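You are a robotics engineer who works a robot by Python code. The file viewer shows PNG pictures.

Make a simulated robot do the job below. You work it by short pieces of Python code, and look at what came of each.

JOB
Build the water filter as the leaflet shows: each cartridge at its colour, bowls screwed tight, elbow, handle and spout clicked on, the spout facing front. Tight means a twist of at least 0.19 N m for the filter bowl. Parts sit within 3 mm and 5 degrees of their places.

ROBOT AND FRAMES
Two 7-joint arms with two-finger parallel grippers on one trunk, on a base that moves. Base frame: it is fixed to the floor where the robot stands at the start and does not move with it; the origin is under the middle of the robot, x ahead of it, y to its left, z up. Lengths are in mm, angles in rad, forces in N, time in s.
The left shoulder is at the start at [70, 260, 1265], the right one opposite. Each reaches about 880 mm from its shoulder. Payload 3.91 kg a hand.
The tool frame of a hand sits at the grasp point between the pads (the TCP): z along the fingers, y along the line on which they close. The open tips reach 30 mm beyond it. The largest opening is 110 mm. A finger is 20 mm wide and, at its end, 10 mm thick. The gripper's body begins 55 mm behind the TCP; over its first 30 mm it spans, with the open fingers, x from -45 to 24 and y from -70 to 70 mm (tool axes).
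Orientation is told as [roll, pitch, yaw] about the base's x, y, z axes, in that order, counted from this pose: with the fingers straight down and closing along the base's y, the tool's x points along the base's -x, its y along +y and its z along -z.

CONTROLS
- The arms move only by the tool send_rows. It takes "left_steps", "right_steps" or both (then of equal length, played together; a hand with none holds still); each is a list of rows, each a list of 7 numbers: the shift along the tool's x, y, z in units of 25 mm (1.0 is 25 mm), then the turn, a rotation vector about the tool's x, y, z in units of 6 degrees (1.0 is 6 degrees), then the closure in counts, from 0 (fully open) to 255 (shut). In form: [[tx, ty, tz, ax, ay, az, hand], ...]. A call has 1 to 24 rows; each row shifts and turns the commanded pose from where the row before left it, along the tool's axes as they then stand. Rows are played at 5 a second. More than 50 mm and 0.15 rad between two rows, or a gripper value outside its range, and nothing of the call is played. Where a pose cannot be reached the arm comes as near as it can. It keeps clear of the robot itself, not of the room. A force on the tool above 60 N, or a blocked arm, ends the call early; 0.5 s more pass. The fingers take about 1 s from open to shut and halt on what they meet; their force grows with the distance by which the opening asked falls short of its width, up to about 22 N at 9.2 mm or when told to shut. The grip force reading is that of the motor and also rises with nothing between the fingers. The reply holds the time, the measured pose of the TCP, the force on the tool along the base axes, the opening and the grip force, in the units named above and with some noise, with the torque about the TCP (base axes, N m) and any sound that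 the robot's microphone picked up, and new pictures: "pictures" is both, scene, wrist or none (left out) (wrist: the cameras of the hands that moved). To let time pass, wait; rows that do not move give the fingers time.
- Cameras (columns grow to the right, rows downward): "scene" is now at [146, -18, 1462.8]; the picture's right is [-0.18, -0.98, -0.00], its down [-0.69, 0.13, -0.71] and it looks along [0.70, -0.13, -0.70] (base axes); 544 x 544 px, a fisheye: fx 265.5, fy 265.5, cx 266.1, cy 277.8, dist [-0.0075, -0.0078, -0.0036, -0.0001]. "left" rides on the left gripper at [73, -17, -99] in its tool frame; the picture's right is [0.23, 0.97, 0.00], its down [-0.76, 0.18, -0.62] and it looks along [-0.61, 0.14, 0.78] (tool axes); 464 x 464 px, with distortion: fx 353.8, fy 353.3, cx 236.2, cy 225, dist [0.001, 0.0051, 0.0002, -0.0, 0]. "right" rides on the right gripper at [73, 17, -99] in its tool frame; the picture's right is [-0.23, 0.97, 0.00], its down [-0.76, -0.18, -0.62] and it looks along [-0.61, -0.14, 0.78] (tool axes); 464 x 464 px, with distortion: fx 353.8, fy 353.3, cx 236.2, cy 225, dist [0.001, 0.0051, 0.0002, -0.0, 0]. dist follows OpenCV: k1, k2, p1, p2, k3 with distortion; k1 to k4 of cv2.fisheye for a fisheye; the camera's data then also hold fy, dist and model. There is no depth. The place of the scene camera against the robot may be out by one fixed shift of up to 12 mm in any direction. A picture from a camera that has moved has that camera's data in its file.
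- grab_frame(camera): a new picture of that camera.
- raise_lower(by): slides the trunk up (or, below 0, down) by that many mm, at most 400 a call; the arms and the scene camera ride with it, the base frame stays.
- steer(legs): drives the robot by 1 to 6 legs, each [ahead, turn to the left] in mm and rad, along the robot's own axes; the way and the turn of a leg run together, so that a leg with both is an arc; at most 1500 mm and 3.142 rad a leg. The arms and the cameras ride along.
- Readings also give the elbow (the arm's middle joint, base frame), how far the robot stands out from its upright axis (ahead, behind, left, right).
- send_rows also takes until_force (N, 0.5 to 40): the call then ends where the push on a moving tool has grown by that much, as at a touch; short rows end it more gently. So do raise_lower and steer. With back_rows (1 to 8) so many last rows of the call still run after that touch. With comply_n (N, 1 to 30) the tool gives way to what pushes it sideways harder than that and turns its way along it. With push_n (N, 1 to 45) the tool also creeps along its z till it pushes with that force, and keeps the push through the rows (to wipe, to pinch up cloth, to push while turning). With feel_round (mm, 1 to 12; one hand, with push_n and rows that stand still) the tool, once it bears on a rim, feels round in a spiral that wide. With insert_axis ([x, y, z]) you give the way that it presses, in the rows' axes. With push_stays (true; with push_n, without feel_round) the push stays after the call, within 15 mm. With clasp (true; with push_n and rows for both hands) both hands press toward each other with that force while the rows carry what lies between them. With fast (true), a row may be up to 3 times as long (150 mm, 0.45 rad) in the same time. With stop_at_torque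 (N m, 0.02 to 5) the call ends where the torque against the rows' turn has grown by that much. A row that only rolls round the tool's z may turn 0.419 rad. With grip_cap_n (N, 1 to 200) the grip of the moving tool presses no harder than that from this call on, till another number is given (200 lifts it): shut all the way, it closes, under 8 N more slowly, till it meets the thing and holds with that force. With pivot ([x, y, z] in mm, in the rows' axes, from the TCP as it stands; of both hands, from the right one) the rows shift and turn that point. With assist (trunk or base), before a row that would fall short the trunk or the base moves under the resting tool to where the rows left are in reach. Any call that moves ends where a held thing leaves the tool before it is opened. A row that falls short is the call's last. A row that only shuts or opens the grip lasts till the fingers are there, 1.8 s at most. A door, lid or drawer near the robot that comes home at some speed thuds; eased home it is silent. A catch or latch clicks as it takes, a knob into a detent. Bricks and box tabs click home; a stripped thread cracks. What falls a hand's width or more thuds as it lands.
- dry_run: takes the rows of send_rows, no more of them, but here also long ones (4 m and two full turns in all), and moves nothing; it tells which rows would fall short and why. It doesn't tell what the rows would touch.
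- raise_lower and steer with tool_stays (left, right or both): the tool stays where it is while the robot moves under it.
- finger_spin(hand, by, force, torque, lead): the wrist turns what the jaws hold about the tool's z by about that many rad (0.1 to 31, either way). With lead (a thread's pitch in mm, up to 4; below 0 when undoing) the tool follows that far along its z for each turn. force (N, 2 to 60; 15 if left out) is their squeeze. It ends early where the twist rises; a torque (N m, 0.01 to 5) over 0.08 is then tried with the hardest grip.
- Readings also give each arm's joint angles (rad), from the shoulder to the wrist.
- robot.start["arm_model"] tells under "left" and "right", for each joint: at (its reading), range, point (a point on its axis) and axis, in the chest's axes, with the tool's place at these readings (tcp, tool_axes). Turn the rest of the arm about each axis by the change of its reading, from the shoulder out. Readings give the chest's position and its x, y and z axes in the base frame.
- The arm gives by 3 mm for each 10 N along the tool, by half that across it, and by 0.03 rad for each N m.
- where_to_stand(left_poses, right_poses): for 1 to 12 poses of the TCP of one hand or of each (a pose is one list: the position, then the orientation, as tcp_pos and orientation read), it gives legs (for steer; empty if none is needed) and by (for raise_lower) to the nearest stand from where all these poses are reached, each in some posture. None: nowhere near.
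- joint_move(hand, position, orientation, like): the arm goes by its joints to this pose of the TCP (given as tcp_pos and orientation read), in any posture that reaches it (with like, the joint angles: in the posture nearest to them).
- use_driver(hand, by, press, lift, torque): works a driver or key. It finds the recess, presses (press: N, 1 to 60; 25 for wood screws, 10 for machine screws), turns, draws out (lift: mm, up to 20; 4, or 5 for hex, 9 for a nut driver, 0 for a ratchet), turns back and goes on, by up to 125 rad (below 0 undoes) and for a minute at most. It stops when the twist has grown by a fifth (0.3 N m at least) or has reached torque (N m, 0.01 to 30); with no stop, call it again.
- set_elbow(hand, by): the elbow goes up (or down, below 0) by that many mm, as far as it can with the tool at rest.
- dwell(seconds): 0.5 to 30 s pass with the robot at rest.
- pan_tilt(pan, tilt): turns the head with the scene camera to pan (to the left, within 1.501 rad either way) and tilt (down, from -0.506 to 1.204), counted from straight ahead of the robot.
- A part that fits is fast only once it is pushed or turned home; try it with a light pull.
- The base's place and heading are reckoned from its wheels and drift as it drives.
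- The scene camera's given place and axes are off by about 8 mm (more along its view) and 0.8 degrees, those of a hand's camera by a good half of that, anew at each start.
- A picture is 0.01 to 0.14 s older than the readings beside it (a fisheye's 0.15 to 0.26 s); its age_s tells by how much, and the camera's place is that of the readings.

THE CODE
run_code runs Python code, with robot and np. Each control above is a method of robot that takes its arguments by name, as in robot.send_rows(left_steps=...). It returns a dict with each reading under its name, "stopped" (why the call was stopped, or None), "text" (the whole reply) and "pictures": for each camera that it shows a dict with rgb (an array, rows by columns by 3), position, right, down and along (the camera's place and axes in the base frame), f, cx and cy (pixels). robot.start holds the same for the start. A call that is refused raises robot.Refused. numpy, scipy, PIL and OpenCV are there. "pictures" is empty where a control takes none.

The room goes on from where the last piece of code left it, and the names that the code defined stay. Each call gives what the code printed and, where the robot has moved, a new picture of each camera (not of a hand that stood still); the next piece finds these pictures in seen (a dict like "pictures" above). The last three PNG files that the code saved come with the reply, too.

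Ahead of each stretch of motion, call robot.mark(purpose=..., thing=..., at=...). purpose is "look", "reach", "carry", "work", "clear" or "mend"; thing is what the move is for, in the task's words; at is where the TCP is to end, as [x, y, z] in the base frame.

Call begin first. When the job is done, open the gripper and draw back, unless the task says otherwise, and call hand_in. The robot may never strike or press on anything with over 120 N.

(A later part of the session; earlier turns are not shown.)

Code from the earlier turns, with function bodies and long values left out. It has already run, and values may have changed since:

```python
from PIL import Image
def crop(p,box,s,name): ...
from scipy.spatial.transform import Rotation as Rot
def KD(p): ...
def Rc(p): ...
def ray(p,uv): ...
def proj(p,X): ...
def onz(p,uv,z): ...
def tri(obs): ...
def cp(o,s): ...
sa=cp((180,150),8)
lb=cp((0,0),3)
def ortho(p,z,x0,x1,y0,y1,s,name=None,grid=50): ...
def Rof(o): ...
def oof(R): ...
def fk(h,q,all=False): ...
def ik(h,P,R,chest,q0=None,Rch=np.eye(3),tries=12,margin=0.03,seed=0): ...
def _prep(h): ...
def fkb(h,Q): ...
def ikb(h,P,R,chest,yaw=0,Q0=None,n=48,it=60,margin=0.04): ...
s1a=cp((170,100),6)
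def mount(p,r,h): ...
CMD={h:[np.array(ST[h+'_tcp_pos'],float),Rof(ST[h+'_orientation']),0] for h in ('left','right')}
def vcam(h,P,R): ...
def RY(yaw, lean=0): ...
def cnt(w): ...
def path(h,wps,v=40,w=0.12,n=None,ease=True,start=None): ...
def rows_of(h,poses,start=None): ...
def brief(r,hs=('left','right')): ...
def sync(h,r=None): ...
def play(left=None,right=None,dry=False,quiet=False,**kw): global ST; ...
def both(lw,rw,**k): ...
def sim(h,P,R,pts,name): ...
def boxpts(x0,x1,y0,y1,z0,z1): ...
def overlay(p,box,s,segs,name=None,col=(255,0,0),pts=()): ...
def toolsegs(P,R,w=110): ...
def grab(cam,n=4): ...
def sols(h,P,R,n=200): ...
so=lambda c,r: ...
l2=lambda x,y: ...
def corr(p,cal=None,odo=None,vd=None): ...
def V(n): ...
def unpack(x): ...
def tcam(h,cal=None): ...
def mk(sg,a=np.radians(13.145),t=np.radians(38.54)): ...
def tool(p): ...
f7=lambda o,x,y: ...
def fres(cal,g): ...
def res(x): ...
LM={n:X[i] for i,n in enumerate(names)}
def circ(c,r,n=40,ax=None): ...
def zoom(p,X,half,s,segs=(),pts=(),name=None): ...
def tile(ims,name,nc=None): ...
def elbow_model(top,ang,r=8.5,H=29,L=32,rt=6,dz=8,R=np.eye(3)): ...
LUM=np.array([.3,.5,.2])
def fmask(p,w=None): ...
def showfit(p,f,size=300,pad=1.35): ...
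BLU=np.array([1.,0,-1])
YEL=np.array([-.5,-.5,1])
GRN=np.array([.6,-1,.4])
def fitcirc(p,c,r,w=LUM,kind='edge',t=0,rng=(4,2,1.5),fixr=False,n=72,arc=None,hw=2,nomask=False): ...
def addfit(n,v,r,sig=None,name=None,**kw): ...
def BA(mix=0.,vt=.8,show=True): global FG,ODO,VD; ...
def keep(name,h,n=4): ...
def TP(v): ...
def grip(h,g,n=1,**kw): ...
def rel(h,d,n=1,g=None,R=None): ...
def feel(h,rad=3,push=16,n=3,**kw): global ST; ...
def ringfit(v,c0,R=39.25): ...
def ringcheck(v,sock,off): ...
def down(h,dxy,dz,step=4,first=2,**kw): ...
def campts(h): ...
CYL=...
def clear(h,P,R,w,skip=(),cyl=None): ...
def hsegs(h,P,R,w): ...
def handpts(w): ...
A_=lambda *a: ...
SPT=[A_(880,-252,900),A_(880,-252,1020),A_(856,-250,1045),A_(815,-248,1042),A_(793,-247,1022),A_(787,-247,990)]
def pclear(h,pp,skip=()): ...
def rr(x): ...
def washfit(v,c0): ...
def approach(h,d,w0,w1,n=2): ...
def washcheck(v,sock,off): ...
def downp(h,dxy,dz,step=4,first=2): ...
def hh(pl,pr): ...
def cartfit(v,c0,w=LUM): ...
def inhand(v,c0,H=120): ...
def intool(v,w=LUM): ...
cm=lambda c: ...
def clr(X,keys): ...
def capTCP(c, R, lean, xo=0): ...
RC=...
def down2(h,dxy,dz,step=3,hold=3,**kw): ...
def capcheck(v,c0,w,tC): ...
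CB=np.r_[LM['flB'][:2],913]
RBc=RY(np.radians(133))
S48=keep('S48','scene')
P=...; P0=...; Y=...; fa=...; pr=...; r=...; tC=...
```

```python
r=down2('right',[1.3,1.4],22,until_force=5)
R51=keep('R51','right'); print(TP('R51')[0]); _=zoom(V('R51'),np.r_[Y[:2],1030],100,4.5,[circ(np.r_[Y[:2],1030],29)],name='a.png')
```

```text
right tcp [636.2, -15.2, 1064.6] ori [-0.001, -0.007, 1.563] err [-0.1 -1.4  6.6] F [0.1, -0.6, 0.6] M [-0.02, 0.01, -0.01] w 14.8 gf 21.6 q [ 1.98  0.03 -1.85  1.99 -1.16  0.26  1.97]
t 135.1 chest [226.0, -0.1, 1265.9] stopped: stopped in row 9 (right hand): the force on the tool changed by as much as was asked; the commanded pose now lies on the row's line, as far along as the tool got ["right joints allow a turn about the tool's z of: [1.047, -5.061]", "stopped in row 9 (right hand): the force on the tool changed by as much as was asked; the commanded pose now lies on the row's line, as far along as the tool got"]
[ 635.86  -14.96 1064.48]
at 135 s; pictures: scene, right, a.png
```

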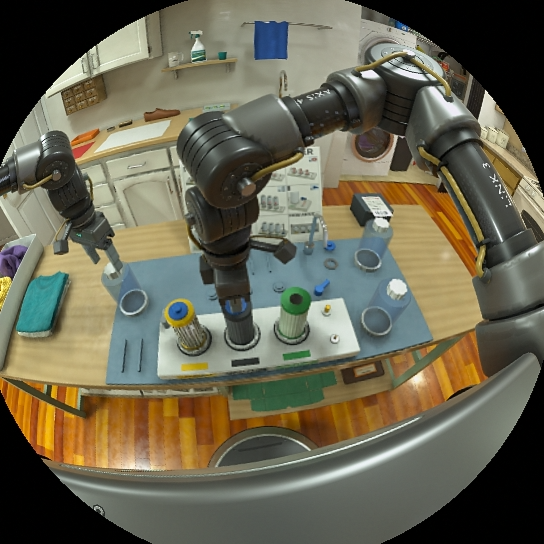

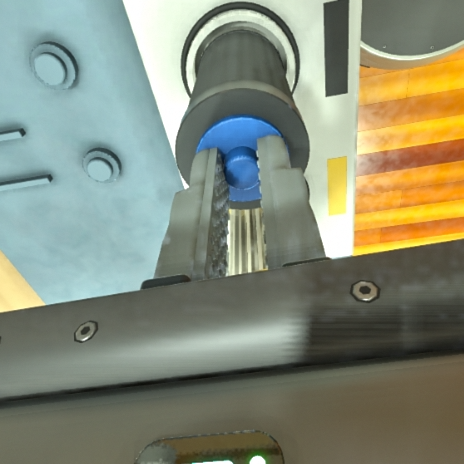

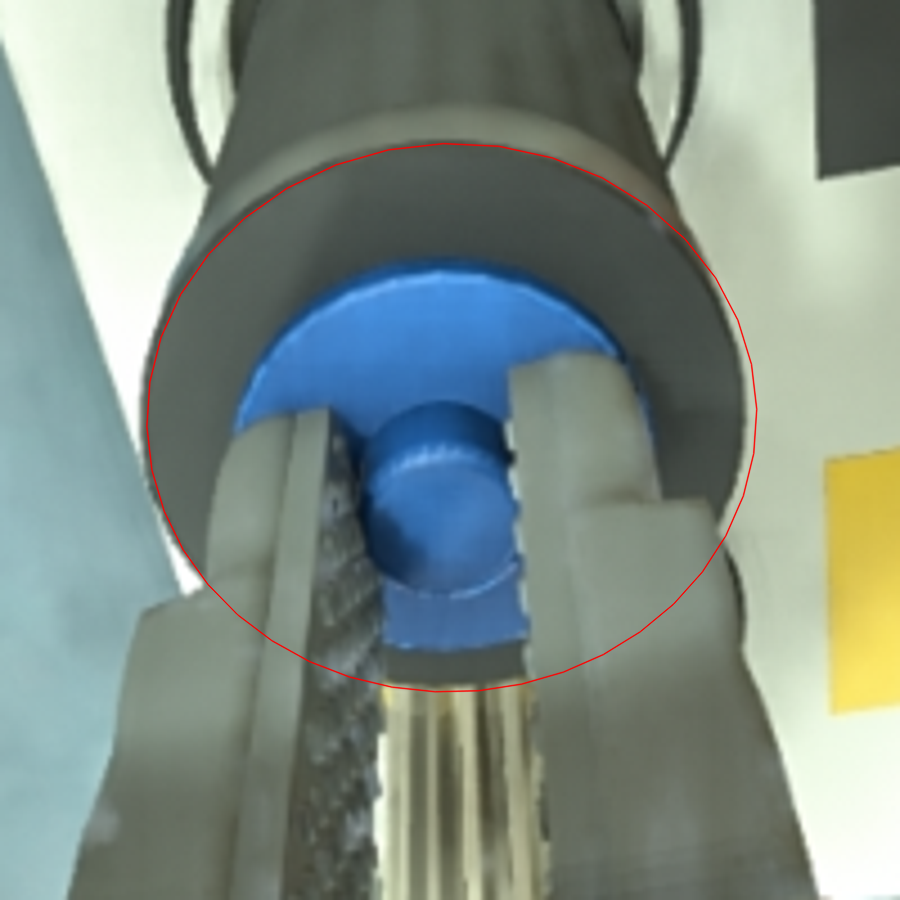

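```python
CYL['black']=(635,-15.4,29,1042)
def spsegs(S): return [(S[i],S[i+1]) for i in range(len(S)-1)]+[circ([S[0][0],S[0][1],900],14),circ([S[0][0],S[0][1],870],14)]
tile([overlay(V('R10'),(0,70,170,240),4.5,spsegs(SPT)),overlay(V('L2'),(0,20,130,150),5.9,spsegs(SPT)),zoom(V('S48'),[850,-255,970],30,12.7,spsegs(SPT)),zoom(V('S0'),[850,-255,970],26,14.6,spsegs(SPT))],'sp.png',2)
for le,y in((.15,145),(.2,145),(.2,150)):
    RCc=RY(np.radians(y),le); CC=capTCP(LM['capC'],RCc,le); P0=CMD['right'][0]; zt=RCc[:,2]
    pr=path('right',[(P0+[1,-3,28],None,cnt(28)),([790,-230,1125],RY(np.radians(125),.1)),(CC-200*zt+[-18,14,0],RCc),(CC-160*zt,RCc),(CC-110*zt,RCc)],v=44)
    pr+=path('right',[(CC-18*zt,)],v=24,start=pr[-1],ease=False)
    print(le,y,CC,pclear('right',pr,skip=('black',)),clear('right',CC,RCc,28),len(pr),robot.dry_run(right_steps=rows_of('right',pr))['text'])
```

```text
0.15 145 [ 895.06 -321.93  914.16] (25, 'spout0', [897.0, -323.0, 932.0]) [(24, 'spout0'), (27, 'spout1'), (29, 'bowlF')] 19 right hand would fall short: row 12, 13 (row 12: joint 3 at its end (1 is at the shoulder); short by 17.0 mm and 0.052 rad; another posture of the arm reaches the last pose; with assist the robot looks for a place from which the rows are in reach)
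0.2 145 [ 896.27 -322.78  914.39] (29, 'bowlF', [899.0, -325.0, 932.0]) [(26, 'spout0'), (29, 'bowlF'), (30, 'hub')] 19 right hand would fall short: row 11, 12, 13 (row 11: joint 3 at its end (1 is at the shoulder); short by 5.0 mm and 0.017 rad; another posture of the arm reaches the last pose; with assist the robot looks for a place from which the rows are in reach)
0.2 150 [ 896.55 -322.34  914.39] (29, 'bowlF', [900.0, -324.0, 932.0]) [(27, 'spout0'), (28, 'bowlF'), (29, 'hub')] 20 right hand would fall short: row 12, 13, 14 (row 12: joint 3 at its end (1 is at the shoulder); short by 16.0 mm and 0.052 rad; another posture of the arm reaches the last pose; with assist the robot looks for a place from which the rows are in reach)
at 135 s; pictures: scene, sp.png
```

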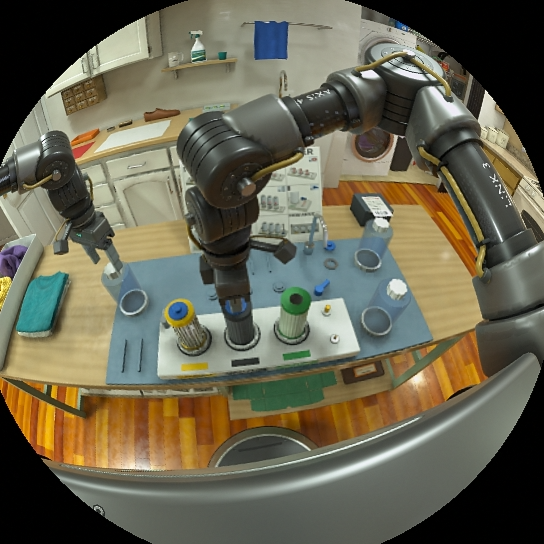

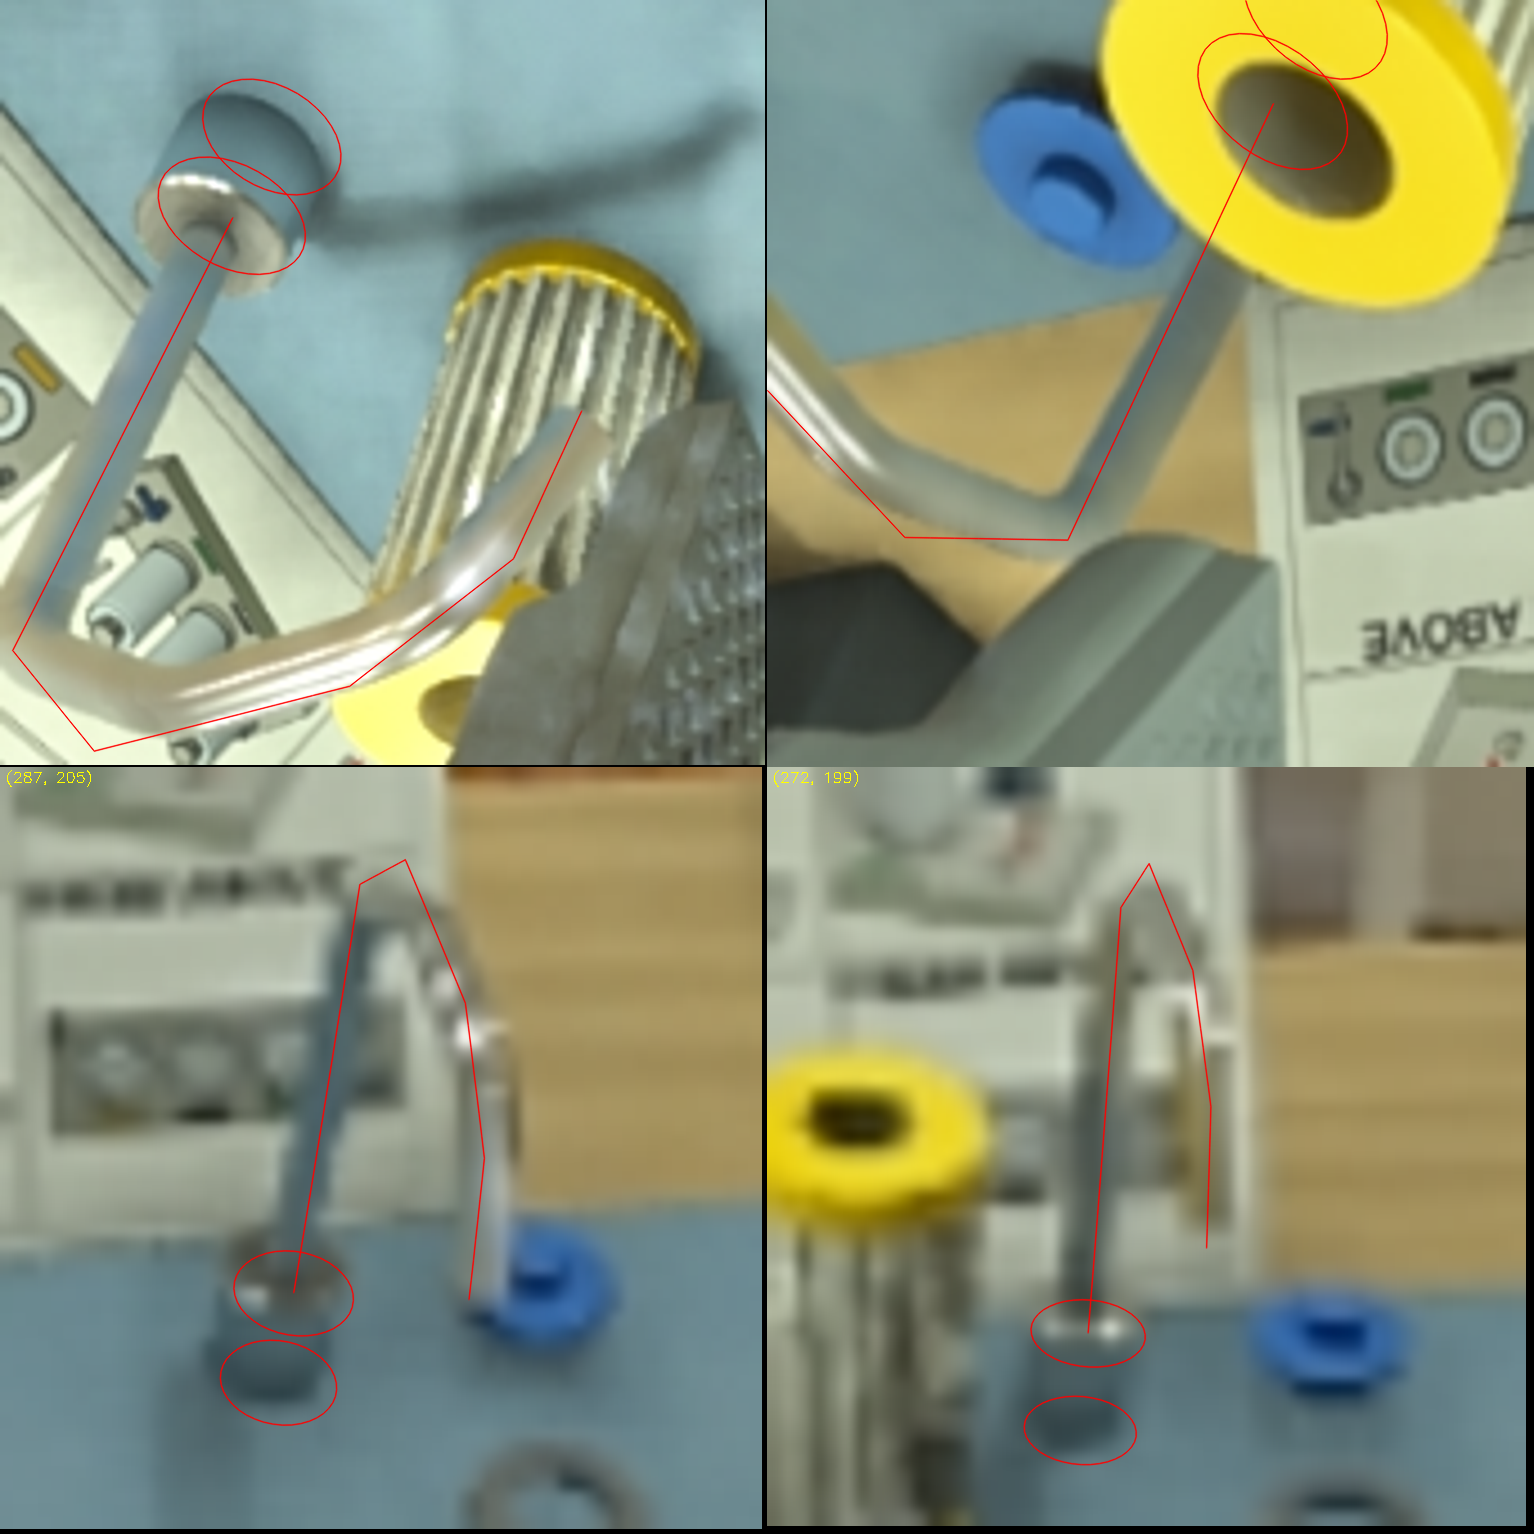

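```python
SPT=[A_(884,-250,900),A_(879,-251,1016),A_(850,-251,1038),A_(818,-250,1036),A_(795,-250,1016),A_(788,-249,992)]
for i in range(5): CYL['spout%d'%i]=(SPT[i],SPT[i+1],7)
le=.15; RCc=RY(np.radians(145),le); CC=capTCP(LM['capC'],RCc,le); P0=CMD['right'][0]; zt=RCc[:,2]
pr=path('right',[(P0+[1,-3,28],None,cnt(28)),([720,-220,1110],RY(np.radians(118),.07)),([810,-322,1070],RCc),(CC-100*zt+[-6,4,0],RCc),(CC-70*zt,RCc)],v=42)
pr+=path('right',[(CC-18*zt,)],v=24,start=pr[-1],ease=False)
pc=pclear('right',pr,skip=('black',)); dr=robot.dry_run(right_steps=rows_of('right',pr))['text']; print(pc,dr)
if pc[0]>14 and dr.startswith('every'):
    robot.mark(purpose='clear',thing='blue cap',at=[636,-18,1095])
    r=grip('right',cnt(28),quiet=True)
    robot.mark(purpose='reach',thing='blue cap',at=list(CC))
    r=play(right=pr)
    LM['flC']=np.r_[LM['capC'][:2],882.9]
    R52=keep('R52','right'); P,R=TP('R52'); fa=fitcirc(V('R52'),LM['flC'],20,w=BLU,t=3,rng=(10,4,2)); print(P,fa['c'],fa['r'],fa['n'],fa['rms'],capTCP(fa['c'],RCc,le)-P)
    _=zoom(V('R52'),LM['flC'],80,5,[fa['curve'],circ(fa['c']+[0,0,8],8)],name='a.png')
```

```text
(26, 'spout0', [897.0, -323.0, 932.0]) every row is in reach
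right tcp [897.6, -322.2, 932.4] ori [0.005, -0.146, 2.53] err [0.3 1.3 0.4] F [0.6, 0.4, -0.6] M [0.0, -0.05, 0.01] w 28.1 gf 0.2 q [ 1.57  0.16 -2.5   0.5  -1.1   0.92 -0.46]
t 140.7 chest [226.2, -0.2, 1265.5] stopped: None ["right joints allow a turn about the tool's z of: [3.491, -2.618]"]
[ 897.79 -322.71  931.8 ] [ 892.89 -322.02  882.9 ] 19.765355015462347 49 0.19628381324395652 [ -1.23  -1.89 -17.64]
at 141 s; pictures: scene, right, a.png
```

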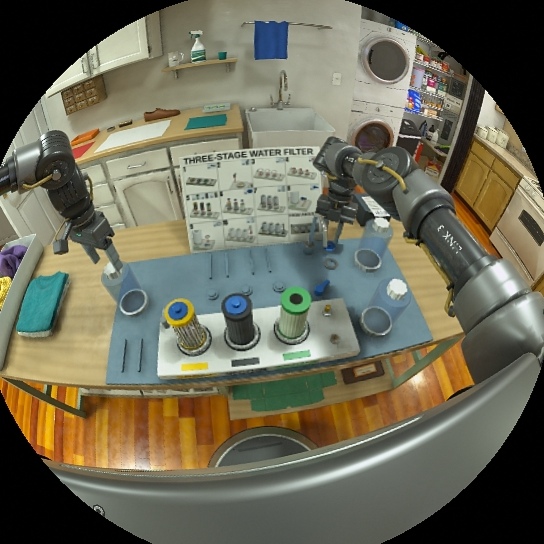

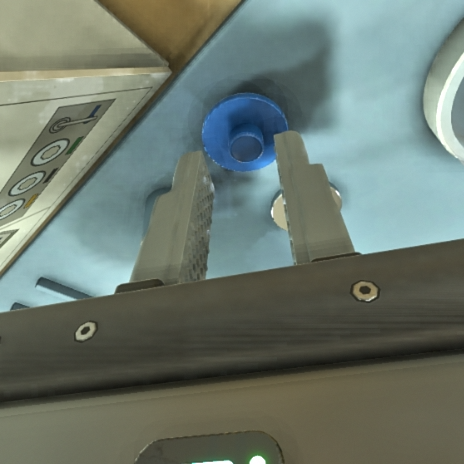

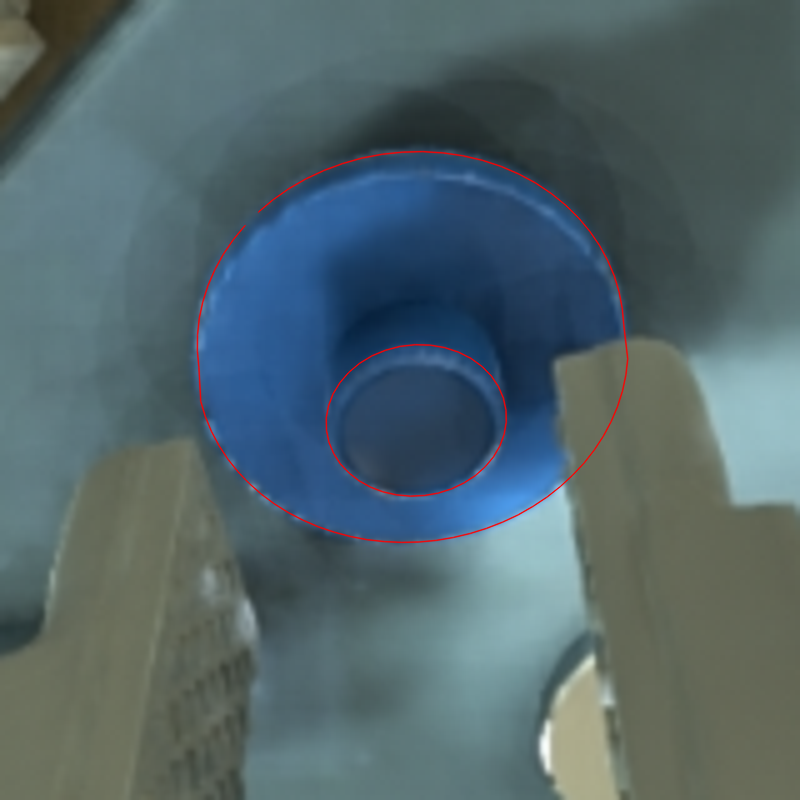

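```python
S52=keep('S52','scene')
d=np.abs(S48['rgb'].astype(int)-S52['rgb'].astype(int)).sum(2).clip(0,255).astype(np.uint8)
# leaflet corners
TRc=tri([(V('L2'),l2(1257,88)),(V('S1'),s1a(897,281)),(V('S0'),sa(975,62))]); print('TR',TRc)
TLc=tri([(V('S1'),s1a(55,343)),(V('S0'),sa(80,115))]); print('TL',TLc)
BR=onz(V('R52'),(171,71),870); print('BR',BR, onz(V('L2'),l2(1300,815),870)); BL=onz(V('L1'),lb(322,397),870); print('BL',BL)
n_=np.cross(BL-BR,TRc[0]-BR); n_/=np.linalg.norm(n_); n_*=-np.sign(n_[0]); print(n_,(TLc[0]-BR)@n_)
e_=(BL-BR)/np.linalg.norm(BL-BR); u_=np.cross(n_,e_); u_*=np.sign(u_[2])
def leaf(X):
    dn=(X-BR)@n_; de=-(X-BR)@e_; du=(X-BR)@u_-310
    return np.linalg.norm(np.maximum(np.c_[dn,de,du],0),axis=1)
P,R=TP('R52'); X=np.vstack([handpts(28),campts('right')])@R.T
for dd in ([0,0,0],[-1.2,-1.9,-17.6]):
    l=leaf(X+P+dd); print(l.min(),(X+P+dd)[l.argmin()])
tile([overlay(V('S52'),(280,130,400,270),6,[(BR,TRc[0]),(BR,BL)]),np.array(Image.fromarray(d[130:270,170:400]).resize((920,560)).convert('RGB'))],'a.png')
```

```text
TR (array([1082.34, -325.9 , 1125.33]), [1.1, 0.7, 1.7])
TL (array([1068.56,   87.88, 1141.6 ]), [0.0, 0.0])
BR [ 933.21 -319.49  870.  ] [ 931.67 -313.45  870.  ]
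BL [952.15 103.76 870.  ]
[-0.86  0.04  0.5 ] 36.06009279112134
30.770183904386787 [ 916.01 -306.32  900.57]
22.84924561780047 [ 914.81 -308.22  882.97]
at 141 s; pictures: a.png
```

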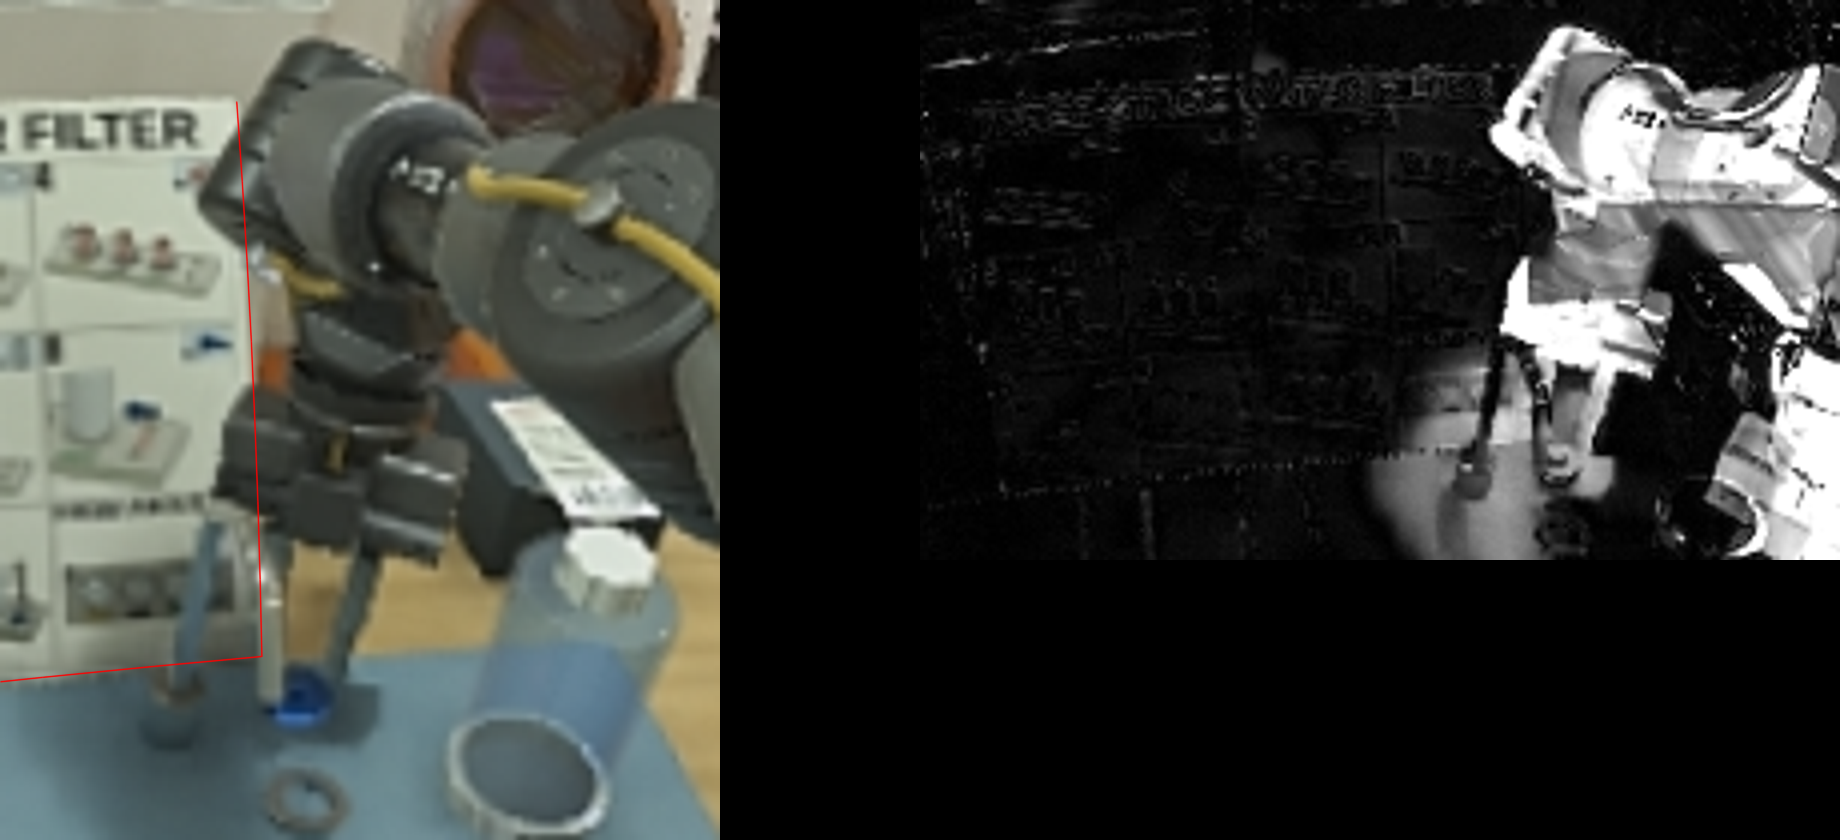

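```python
r=down('right',[-1.2,-1.3],17.2,step=4,first=4,until_force=2.5)
r=grip('right',cnt(4))
if 12<r['right_width']<18:
    R53=keep('R53','right'); P,R=TP('R53'); fa=fitcirc(V('R53'),fa['c'],20,w=BLU,t=3,rng=(6,3,2),fixr=True); tC=R.T@(fa['c']-P); print(tC); tC[1]=0.3
    Y=LM['gsock']; RC3=RY(np.radians(100),le); T=np.array([Y[0],Y[1],1030+13+7])-RC3@tC; P0=CMD['right'][0]
    pr=path('right',[(P0-40*zt,),(P0-100*zt+[-8,5,0],),([810,-322,1075],RCc),([700,-210,1115],RY(np.radians(115),le)),(T+[5,-5,12],RC3),(T,)],v=38)
    print(pclear('right',pr))
    robot.mark(purpose='carry',thing='blue cap',at=list(T-[0,0,17]))
    r=play(right=pr)
    R54=keep('R54','right'); f,s=capcheck('R54',np.r_[Y[:2],1030],GRN,tC)
```

```text
right tcp [895.6, -323.8, 914.9] ori [0.005, -0.146, 2.528] err [-0.5  1.   0.1] F [0.4, -1.0, 1.1] M [0.0, 0.0, 0.02] w 28.1 gf 0.1 q [ 1.54  0.16 -2.51  0.48 -1.07  0.92 -0.44]
t 142.0 chest [225.0, -0.9, 1265.6] stopped: None ["right joints allow a turn about the tool's z of: [3.491, -2.618]"]
right tcp [896.2, -324.2, 915.1] ori [0.005, -0.146, 2.528] err [0.1 0.6 0.3] F [-0.1, 0.8, -0.4] M [-0.04, -0.03, 0.01] w 14.5 gf 21.4 q [ 1.54  0.16 -2.5   0.48 -1.07  0.91 -0.44]
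t 142.8 chest [225.1, -0.7, 1265.7] stopped: None ["right joints allow a turn about the tool's z of: [3.491, -2.618]"]
[ 0.99  0.41 32.21]
(22, 'green', [629.0, -131.0, 1082.0])
right tcp [627.0, -129.9, 1081.6] ori [-0.002, -0.149, 1.748] err [-2.4  1.3 -0.4] F [-0.6, -0.4, 0.1] M [0.0, 0.01, -0.03] w 14.5 gf 21.6 q [ 1.98  0.46 -1.82  2.27 -1.13  0.23  1.66]
t 146.1 chest [226.6, -0.0, 1266.4] stopped: None ["right joints allow a turn about the tool's z of: [1.222, -4.538]"]
TCP [ 627.15 -129.66 1081.62] cap [ 626.33 -126.09 1049.62] 29 0.26 in tool [ 1.13  0.23 32.19] | cartridge [ 627.55 -127.02 1030.  ] 29.0 50 0.16
cap - cartridge [-1.22  0.94 19.62]
at 146 s; pictures: scene, right, a.png
```

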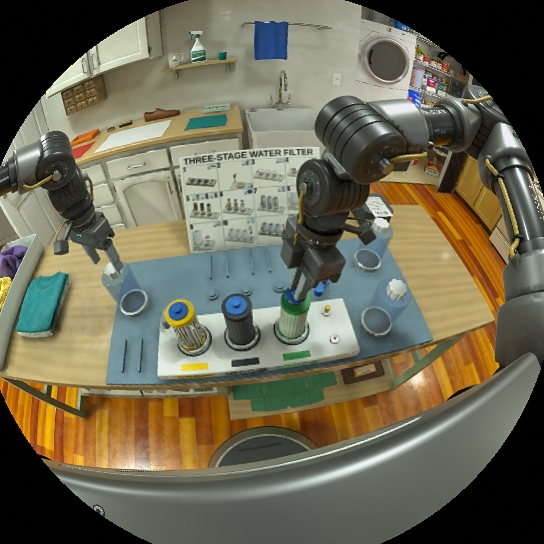

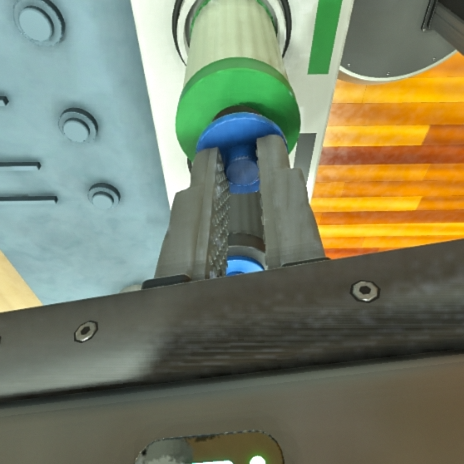

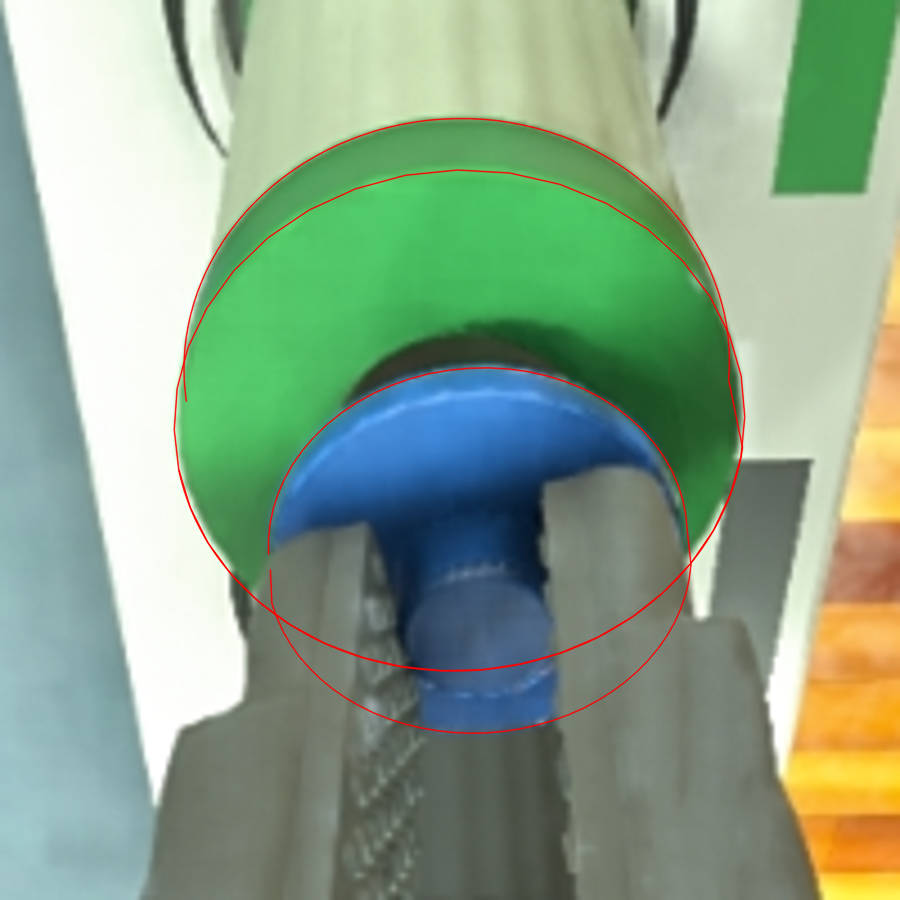

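```python
r=down2('right',[.5,-.3],21,until_force=5)
R55=keep('R55','right'); f,s=capcheck('R55',np.r_[Y[:2],1030],GRN,tC)
L55=keep('L55','left')
p=V('L55'); fb=fitcirc(p,LM['bowlL'],37,rng=(5,3,2)); print(fb['c'],fb['r'],fb['n'])
B=np.array([793.5,271.7]); bm=lambda B,z0=870:[circ(np.r_[B,z0+158],22.5),circ(np.r_[B,z0+140],22.5),circ(np.r_[B,z0+140],40),circ(np.r_[B,z0+15.6],43),circ(np.r_[B,z0],43),circ(np.r_[B,z0+15.6],36.7)]
tile([zoom(p,np.r_[B,1000],125,3,bm(B)),zoom(V('L1'),np.r_[B,1000],75,5,bm(B)),zoom(V('L0'),np.r_[B,960],75,5,bm(B)),zoom(V('R2'),np.r_[LM['bowlN'][:2],940],94,4,bm(LM['bowlN'][:2]))],'bowl.png',2)
```

```text
right tcp [628.6, -129.1, 1075.3] ori [-0.002, -0.147, 1.748] err [-1.3  2.4 14.3] F [-0.9, -0.1, 0.7] M [0.0, -0.02, -0.02] w 14.7 gf 22.1 q [ 1.96  0.46 -1.83  2.26 -1.13  0.21  1.65]
t 147.7 chest [226.3, 0.3, 1266.4] stopped: stopped in row 5 (right hand): the force on the tool changed by as much as was asked; the commanded pose now lies on the row's line, as far along as the tool got ["right joints allow a turn about the tool's z of: [1.222, -4.538]", "stopped in row 5 (right hand): the force on the tool changed by as much as was asked; the commanded pose now lies on the row's line, as far along as the tool got"]
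TCP [ 628.7  -129.53 1075.65] cap [ 627.11 -126.06 1043.65] 21 0.35 in tool [ 1.11  1.05 32.2 ] | cartridge [ 628.19 -126.26 1030.  ] 29.0 50 0.11
cap - cartridge [-1.09  0.2  13.65]
[793.75 272.24 885.6 ] 36.96434574122264 55
at 148 s; pictures: scene, right, a.png, bowl.png
```

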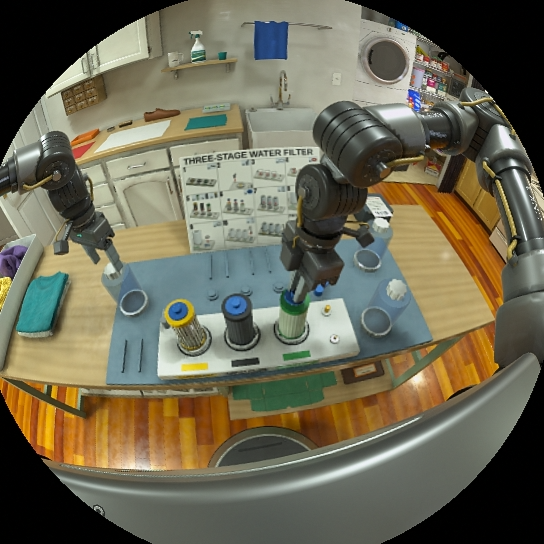

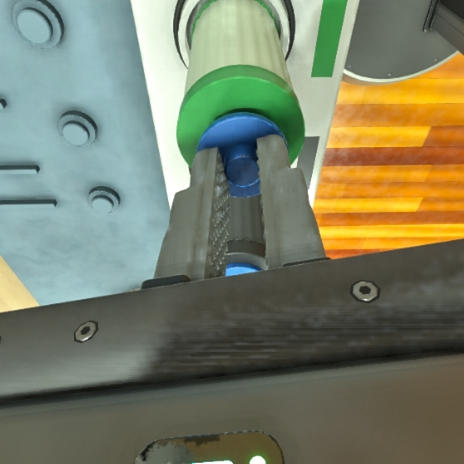

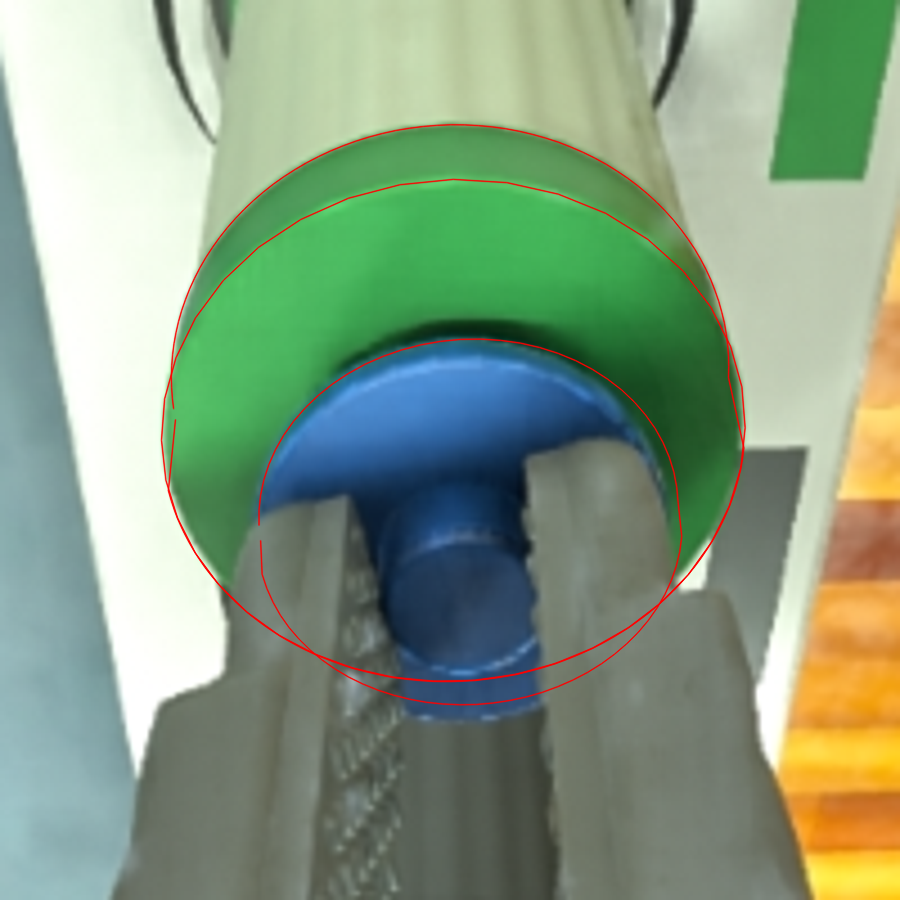

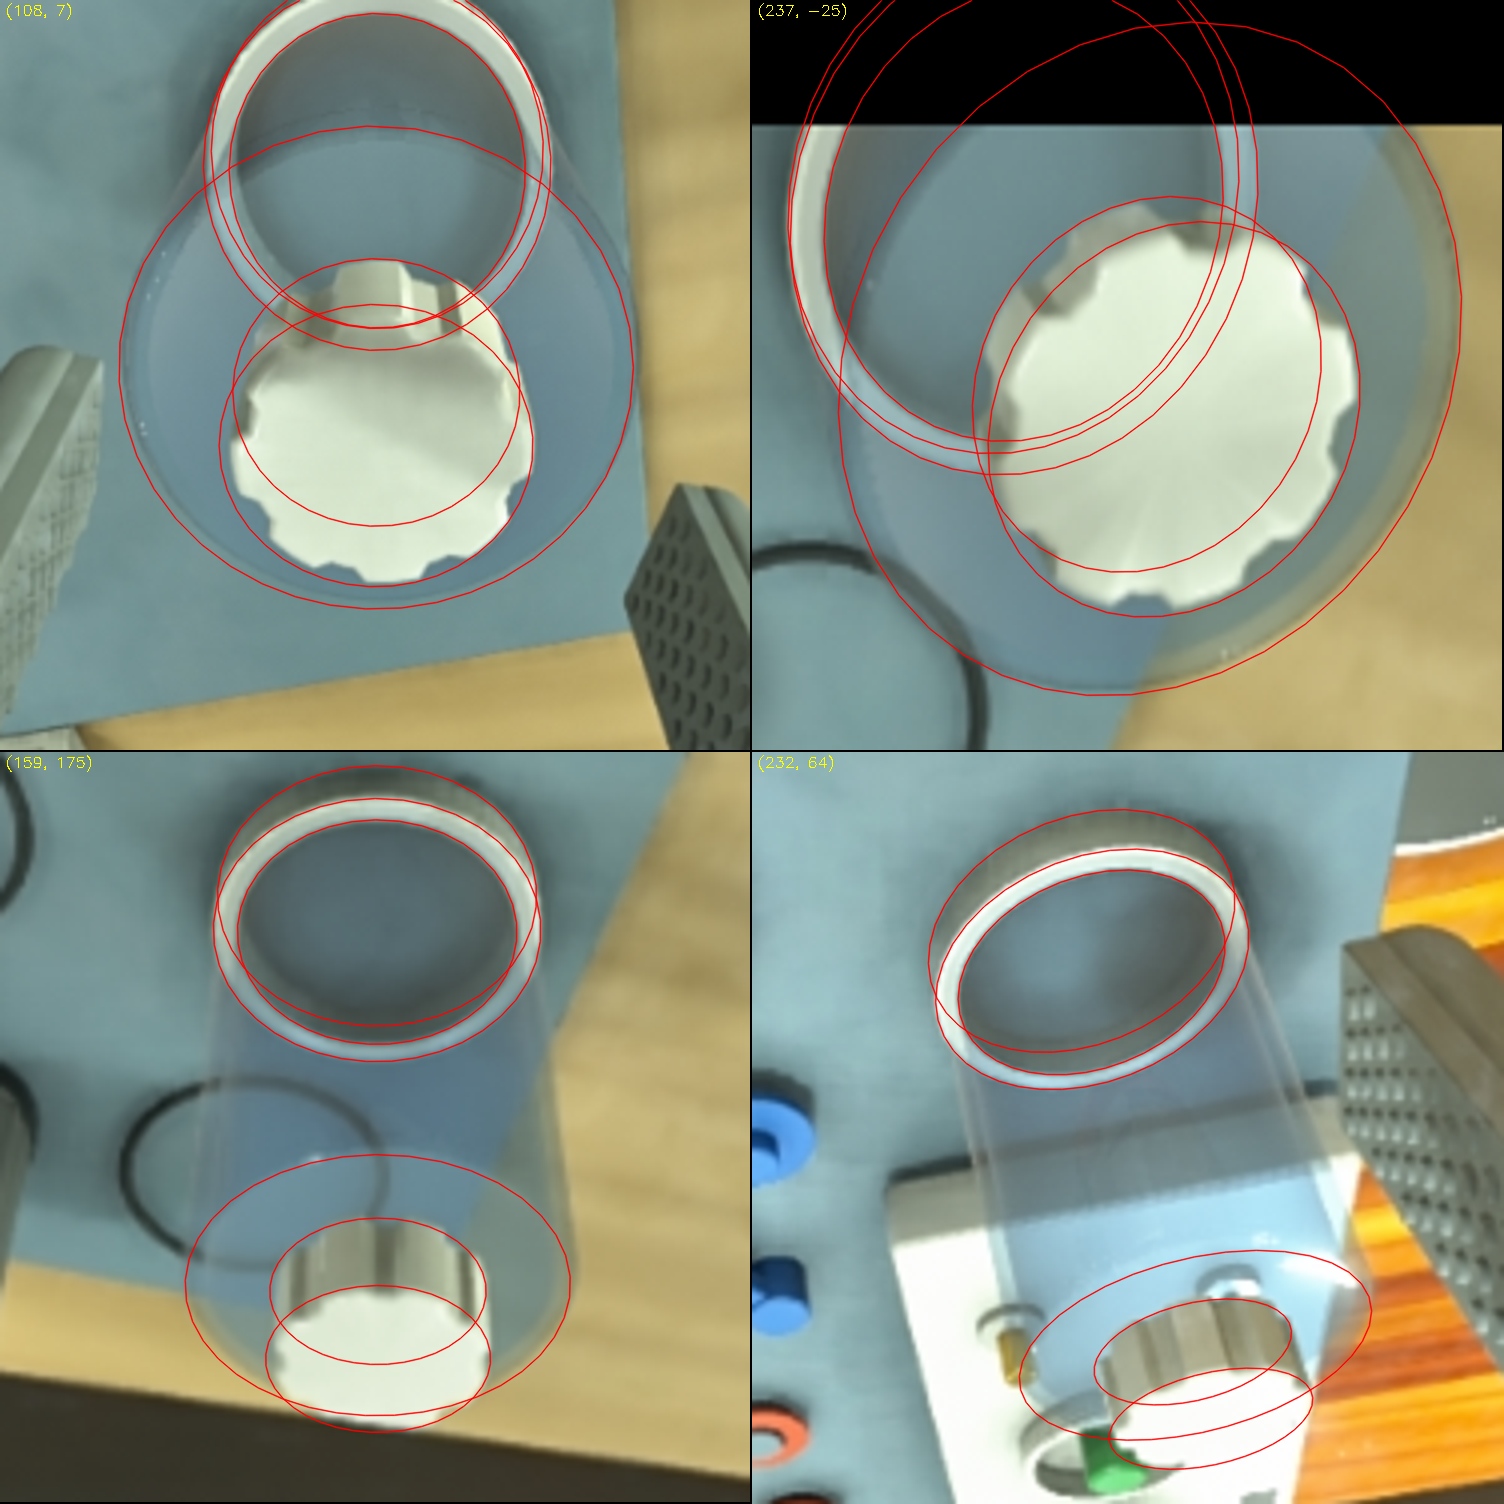

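```python
def capm(c,R_):
    up=R_[:,2]; return [circ(c,20,ax=up),circ(c-3*up,20,ax=up),circ(c+8*up,7.8,ax=up)]
ims=[]
for v,tl in (('R54',0),('R55',0),('R55',.1)):
    P,R=TP(v); piv=P+R@tC+[0,0,5]; Rt=Rot.from_rotvec(R[:,1]*tl).as_matrix()
    if tl and (Rt@[0,1,0])[2]<0: Rt=Rt.T
    ims.append(overlay(V(v),(185,95,300,210),5,capm(piv-5*Rt[:,2],Rt)))
tile(ims,'cap3.png')
```

```text
at 148 s; pictures: cap3.png
```

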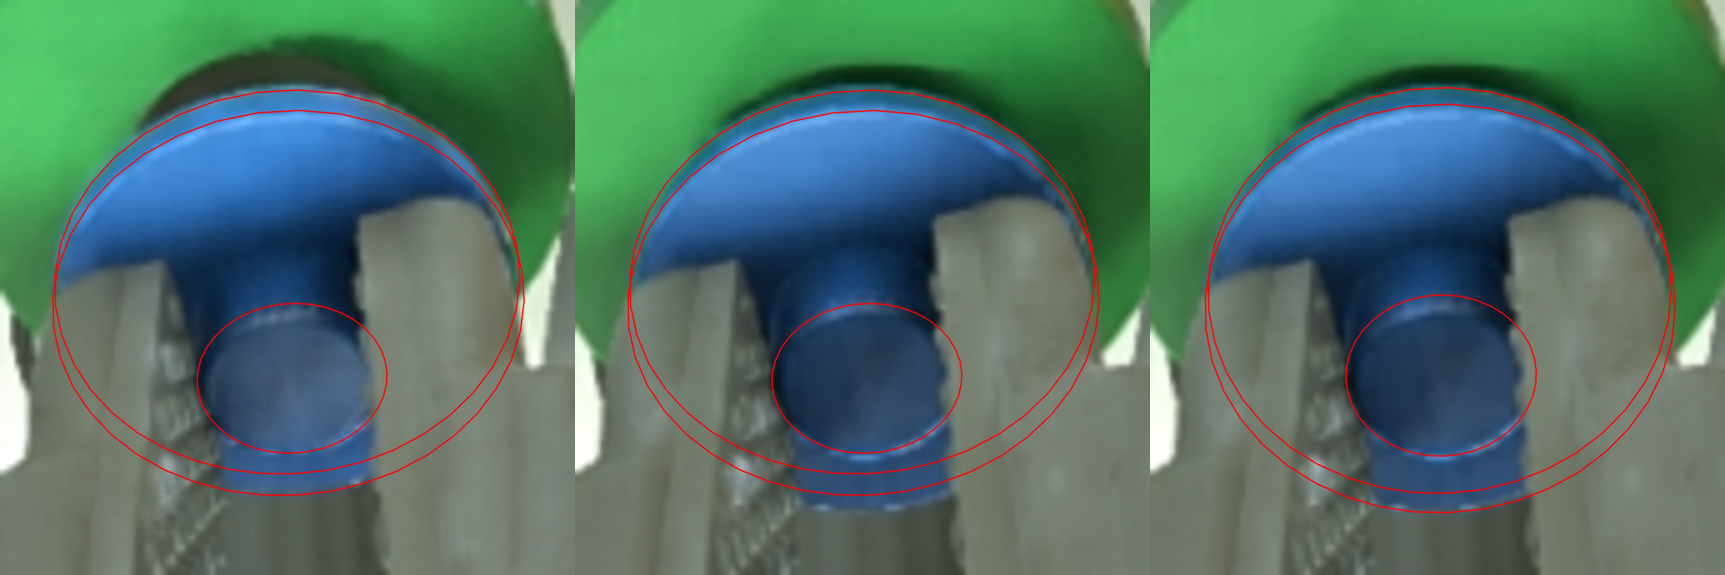

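```python
P,R=TP('R55'); piv=P+R@tC+[0,0,5]; plug=piv-18*Rt[:,2]; pt=R.T@(plug-P); Rn=Rt.T@CMD['right'][1]
tgt=np.array([628.2,-126.6,plug[2]]); Pn=tgt-Rt.T@R@pt; print(plug,Pn-P,oof(Rn))
robot.mark(purpose='mend',thing='blue cap',at=list(Pn-[0,0,10]))
P0=CMD['right'][0]; d=Pn-P; g=CMD['right'][2]
r=play(right=[(P0+d+[0,0,1.5],Rn,g)]*2+[(P0+d-[0,0,z],Rn,g) for z in(1,3,6,9,12,15)],until_force=5)
R56=keep('R56','right'); tC=R.T@(piv-5*Rt[:,2]-P); f,s=capcheck('R56',np.r_[Y[:2],1030],GRN,tC)
```

```text
[ 627.51 -124.05 1030.74] [-0.11  1.89  0.34] [-0.   -0.05  1.75]
right tcp [629.5, -127.4, 1076.7] ori [-0.004, -0.044, 1.749] err [ 1.  -0.2 16.1] F [0.2, 0.4, 0.1] M [0.0, 0.02, 0.02] w 14.7 gf 22.0 q [ 1.99  0.37 -1.84  2.24 -1.2   0.23  1.7 ]
t 149.3 chest [226.2, -0.1, 1266.4] stopped: stopped in row 5 (right hand): the force on the tool changed by as much as was asked; the commanded pose now lies on the row's line, as far along as the tool got ["right joints allow a turn about the tool's z of: [1.222, -4.712]", "stopped in row 5 (right hand): the force on the tool changed by as much as was asked; the commanded pose now lies on the row's line, as far along as the tool got"]
TCP [ 630.02 -127.92 1076.52] cap [ 629.41 -126.78 1044.27] 26 0.39 in tool [ 0.19  0.46 32.28] | cartridge [ 628.39 -124.74 1030.  ] 29.0 46 0.39
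cap - cartridge [ 1.02 -2.04 14.27]
at 149 s; pictures: scene, right, a.png
```

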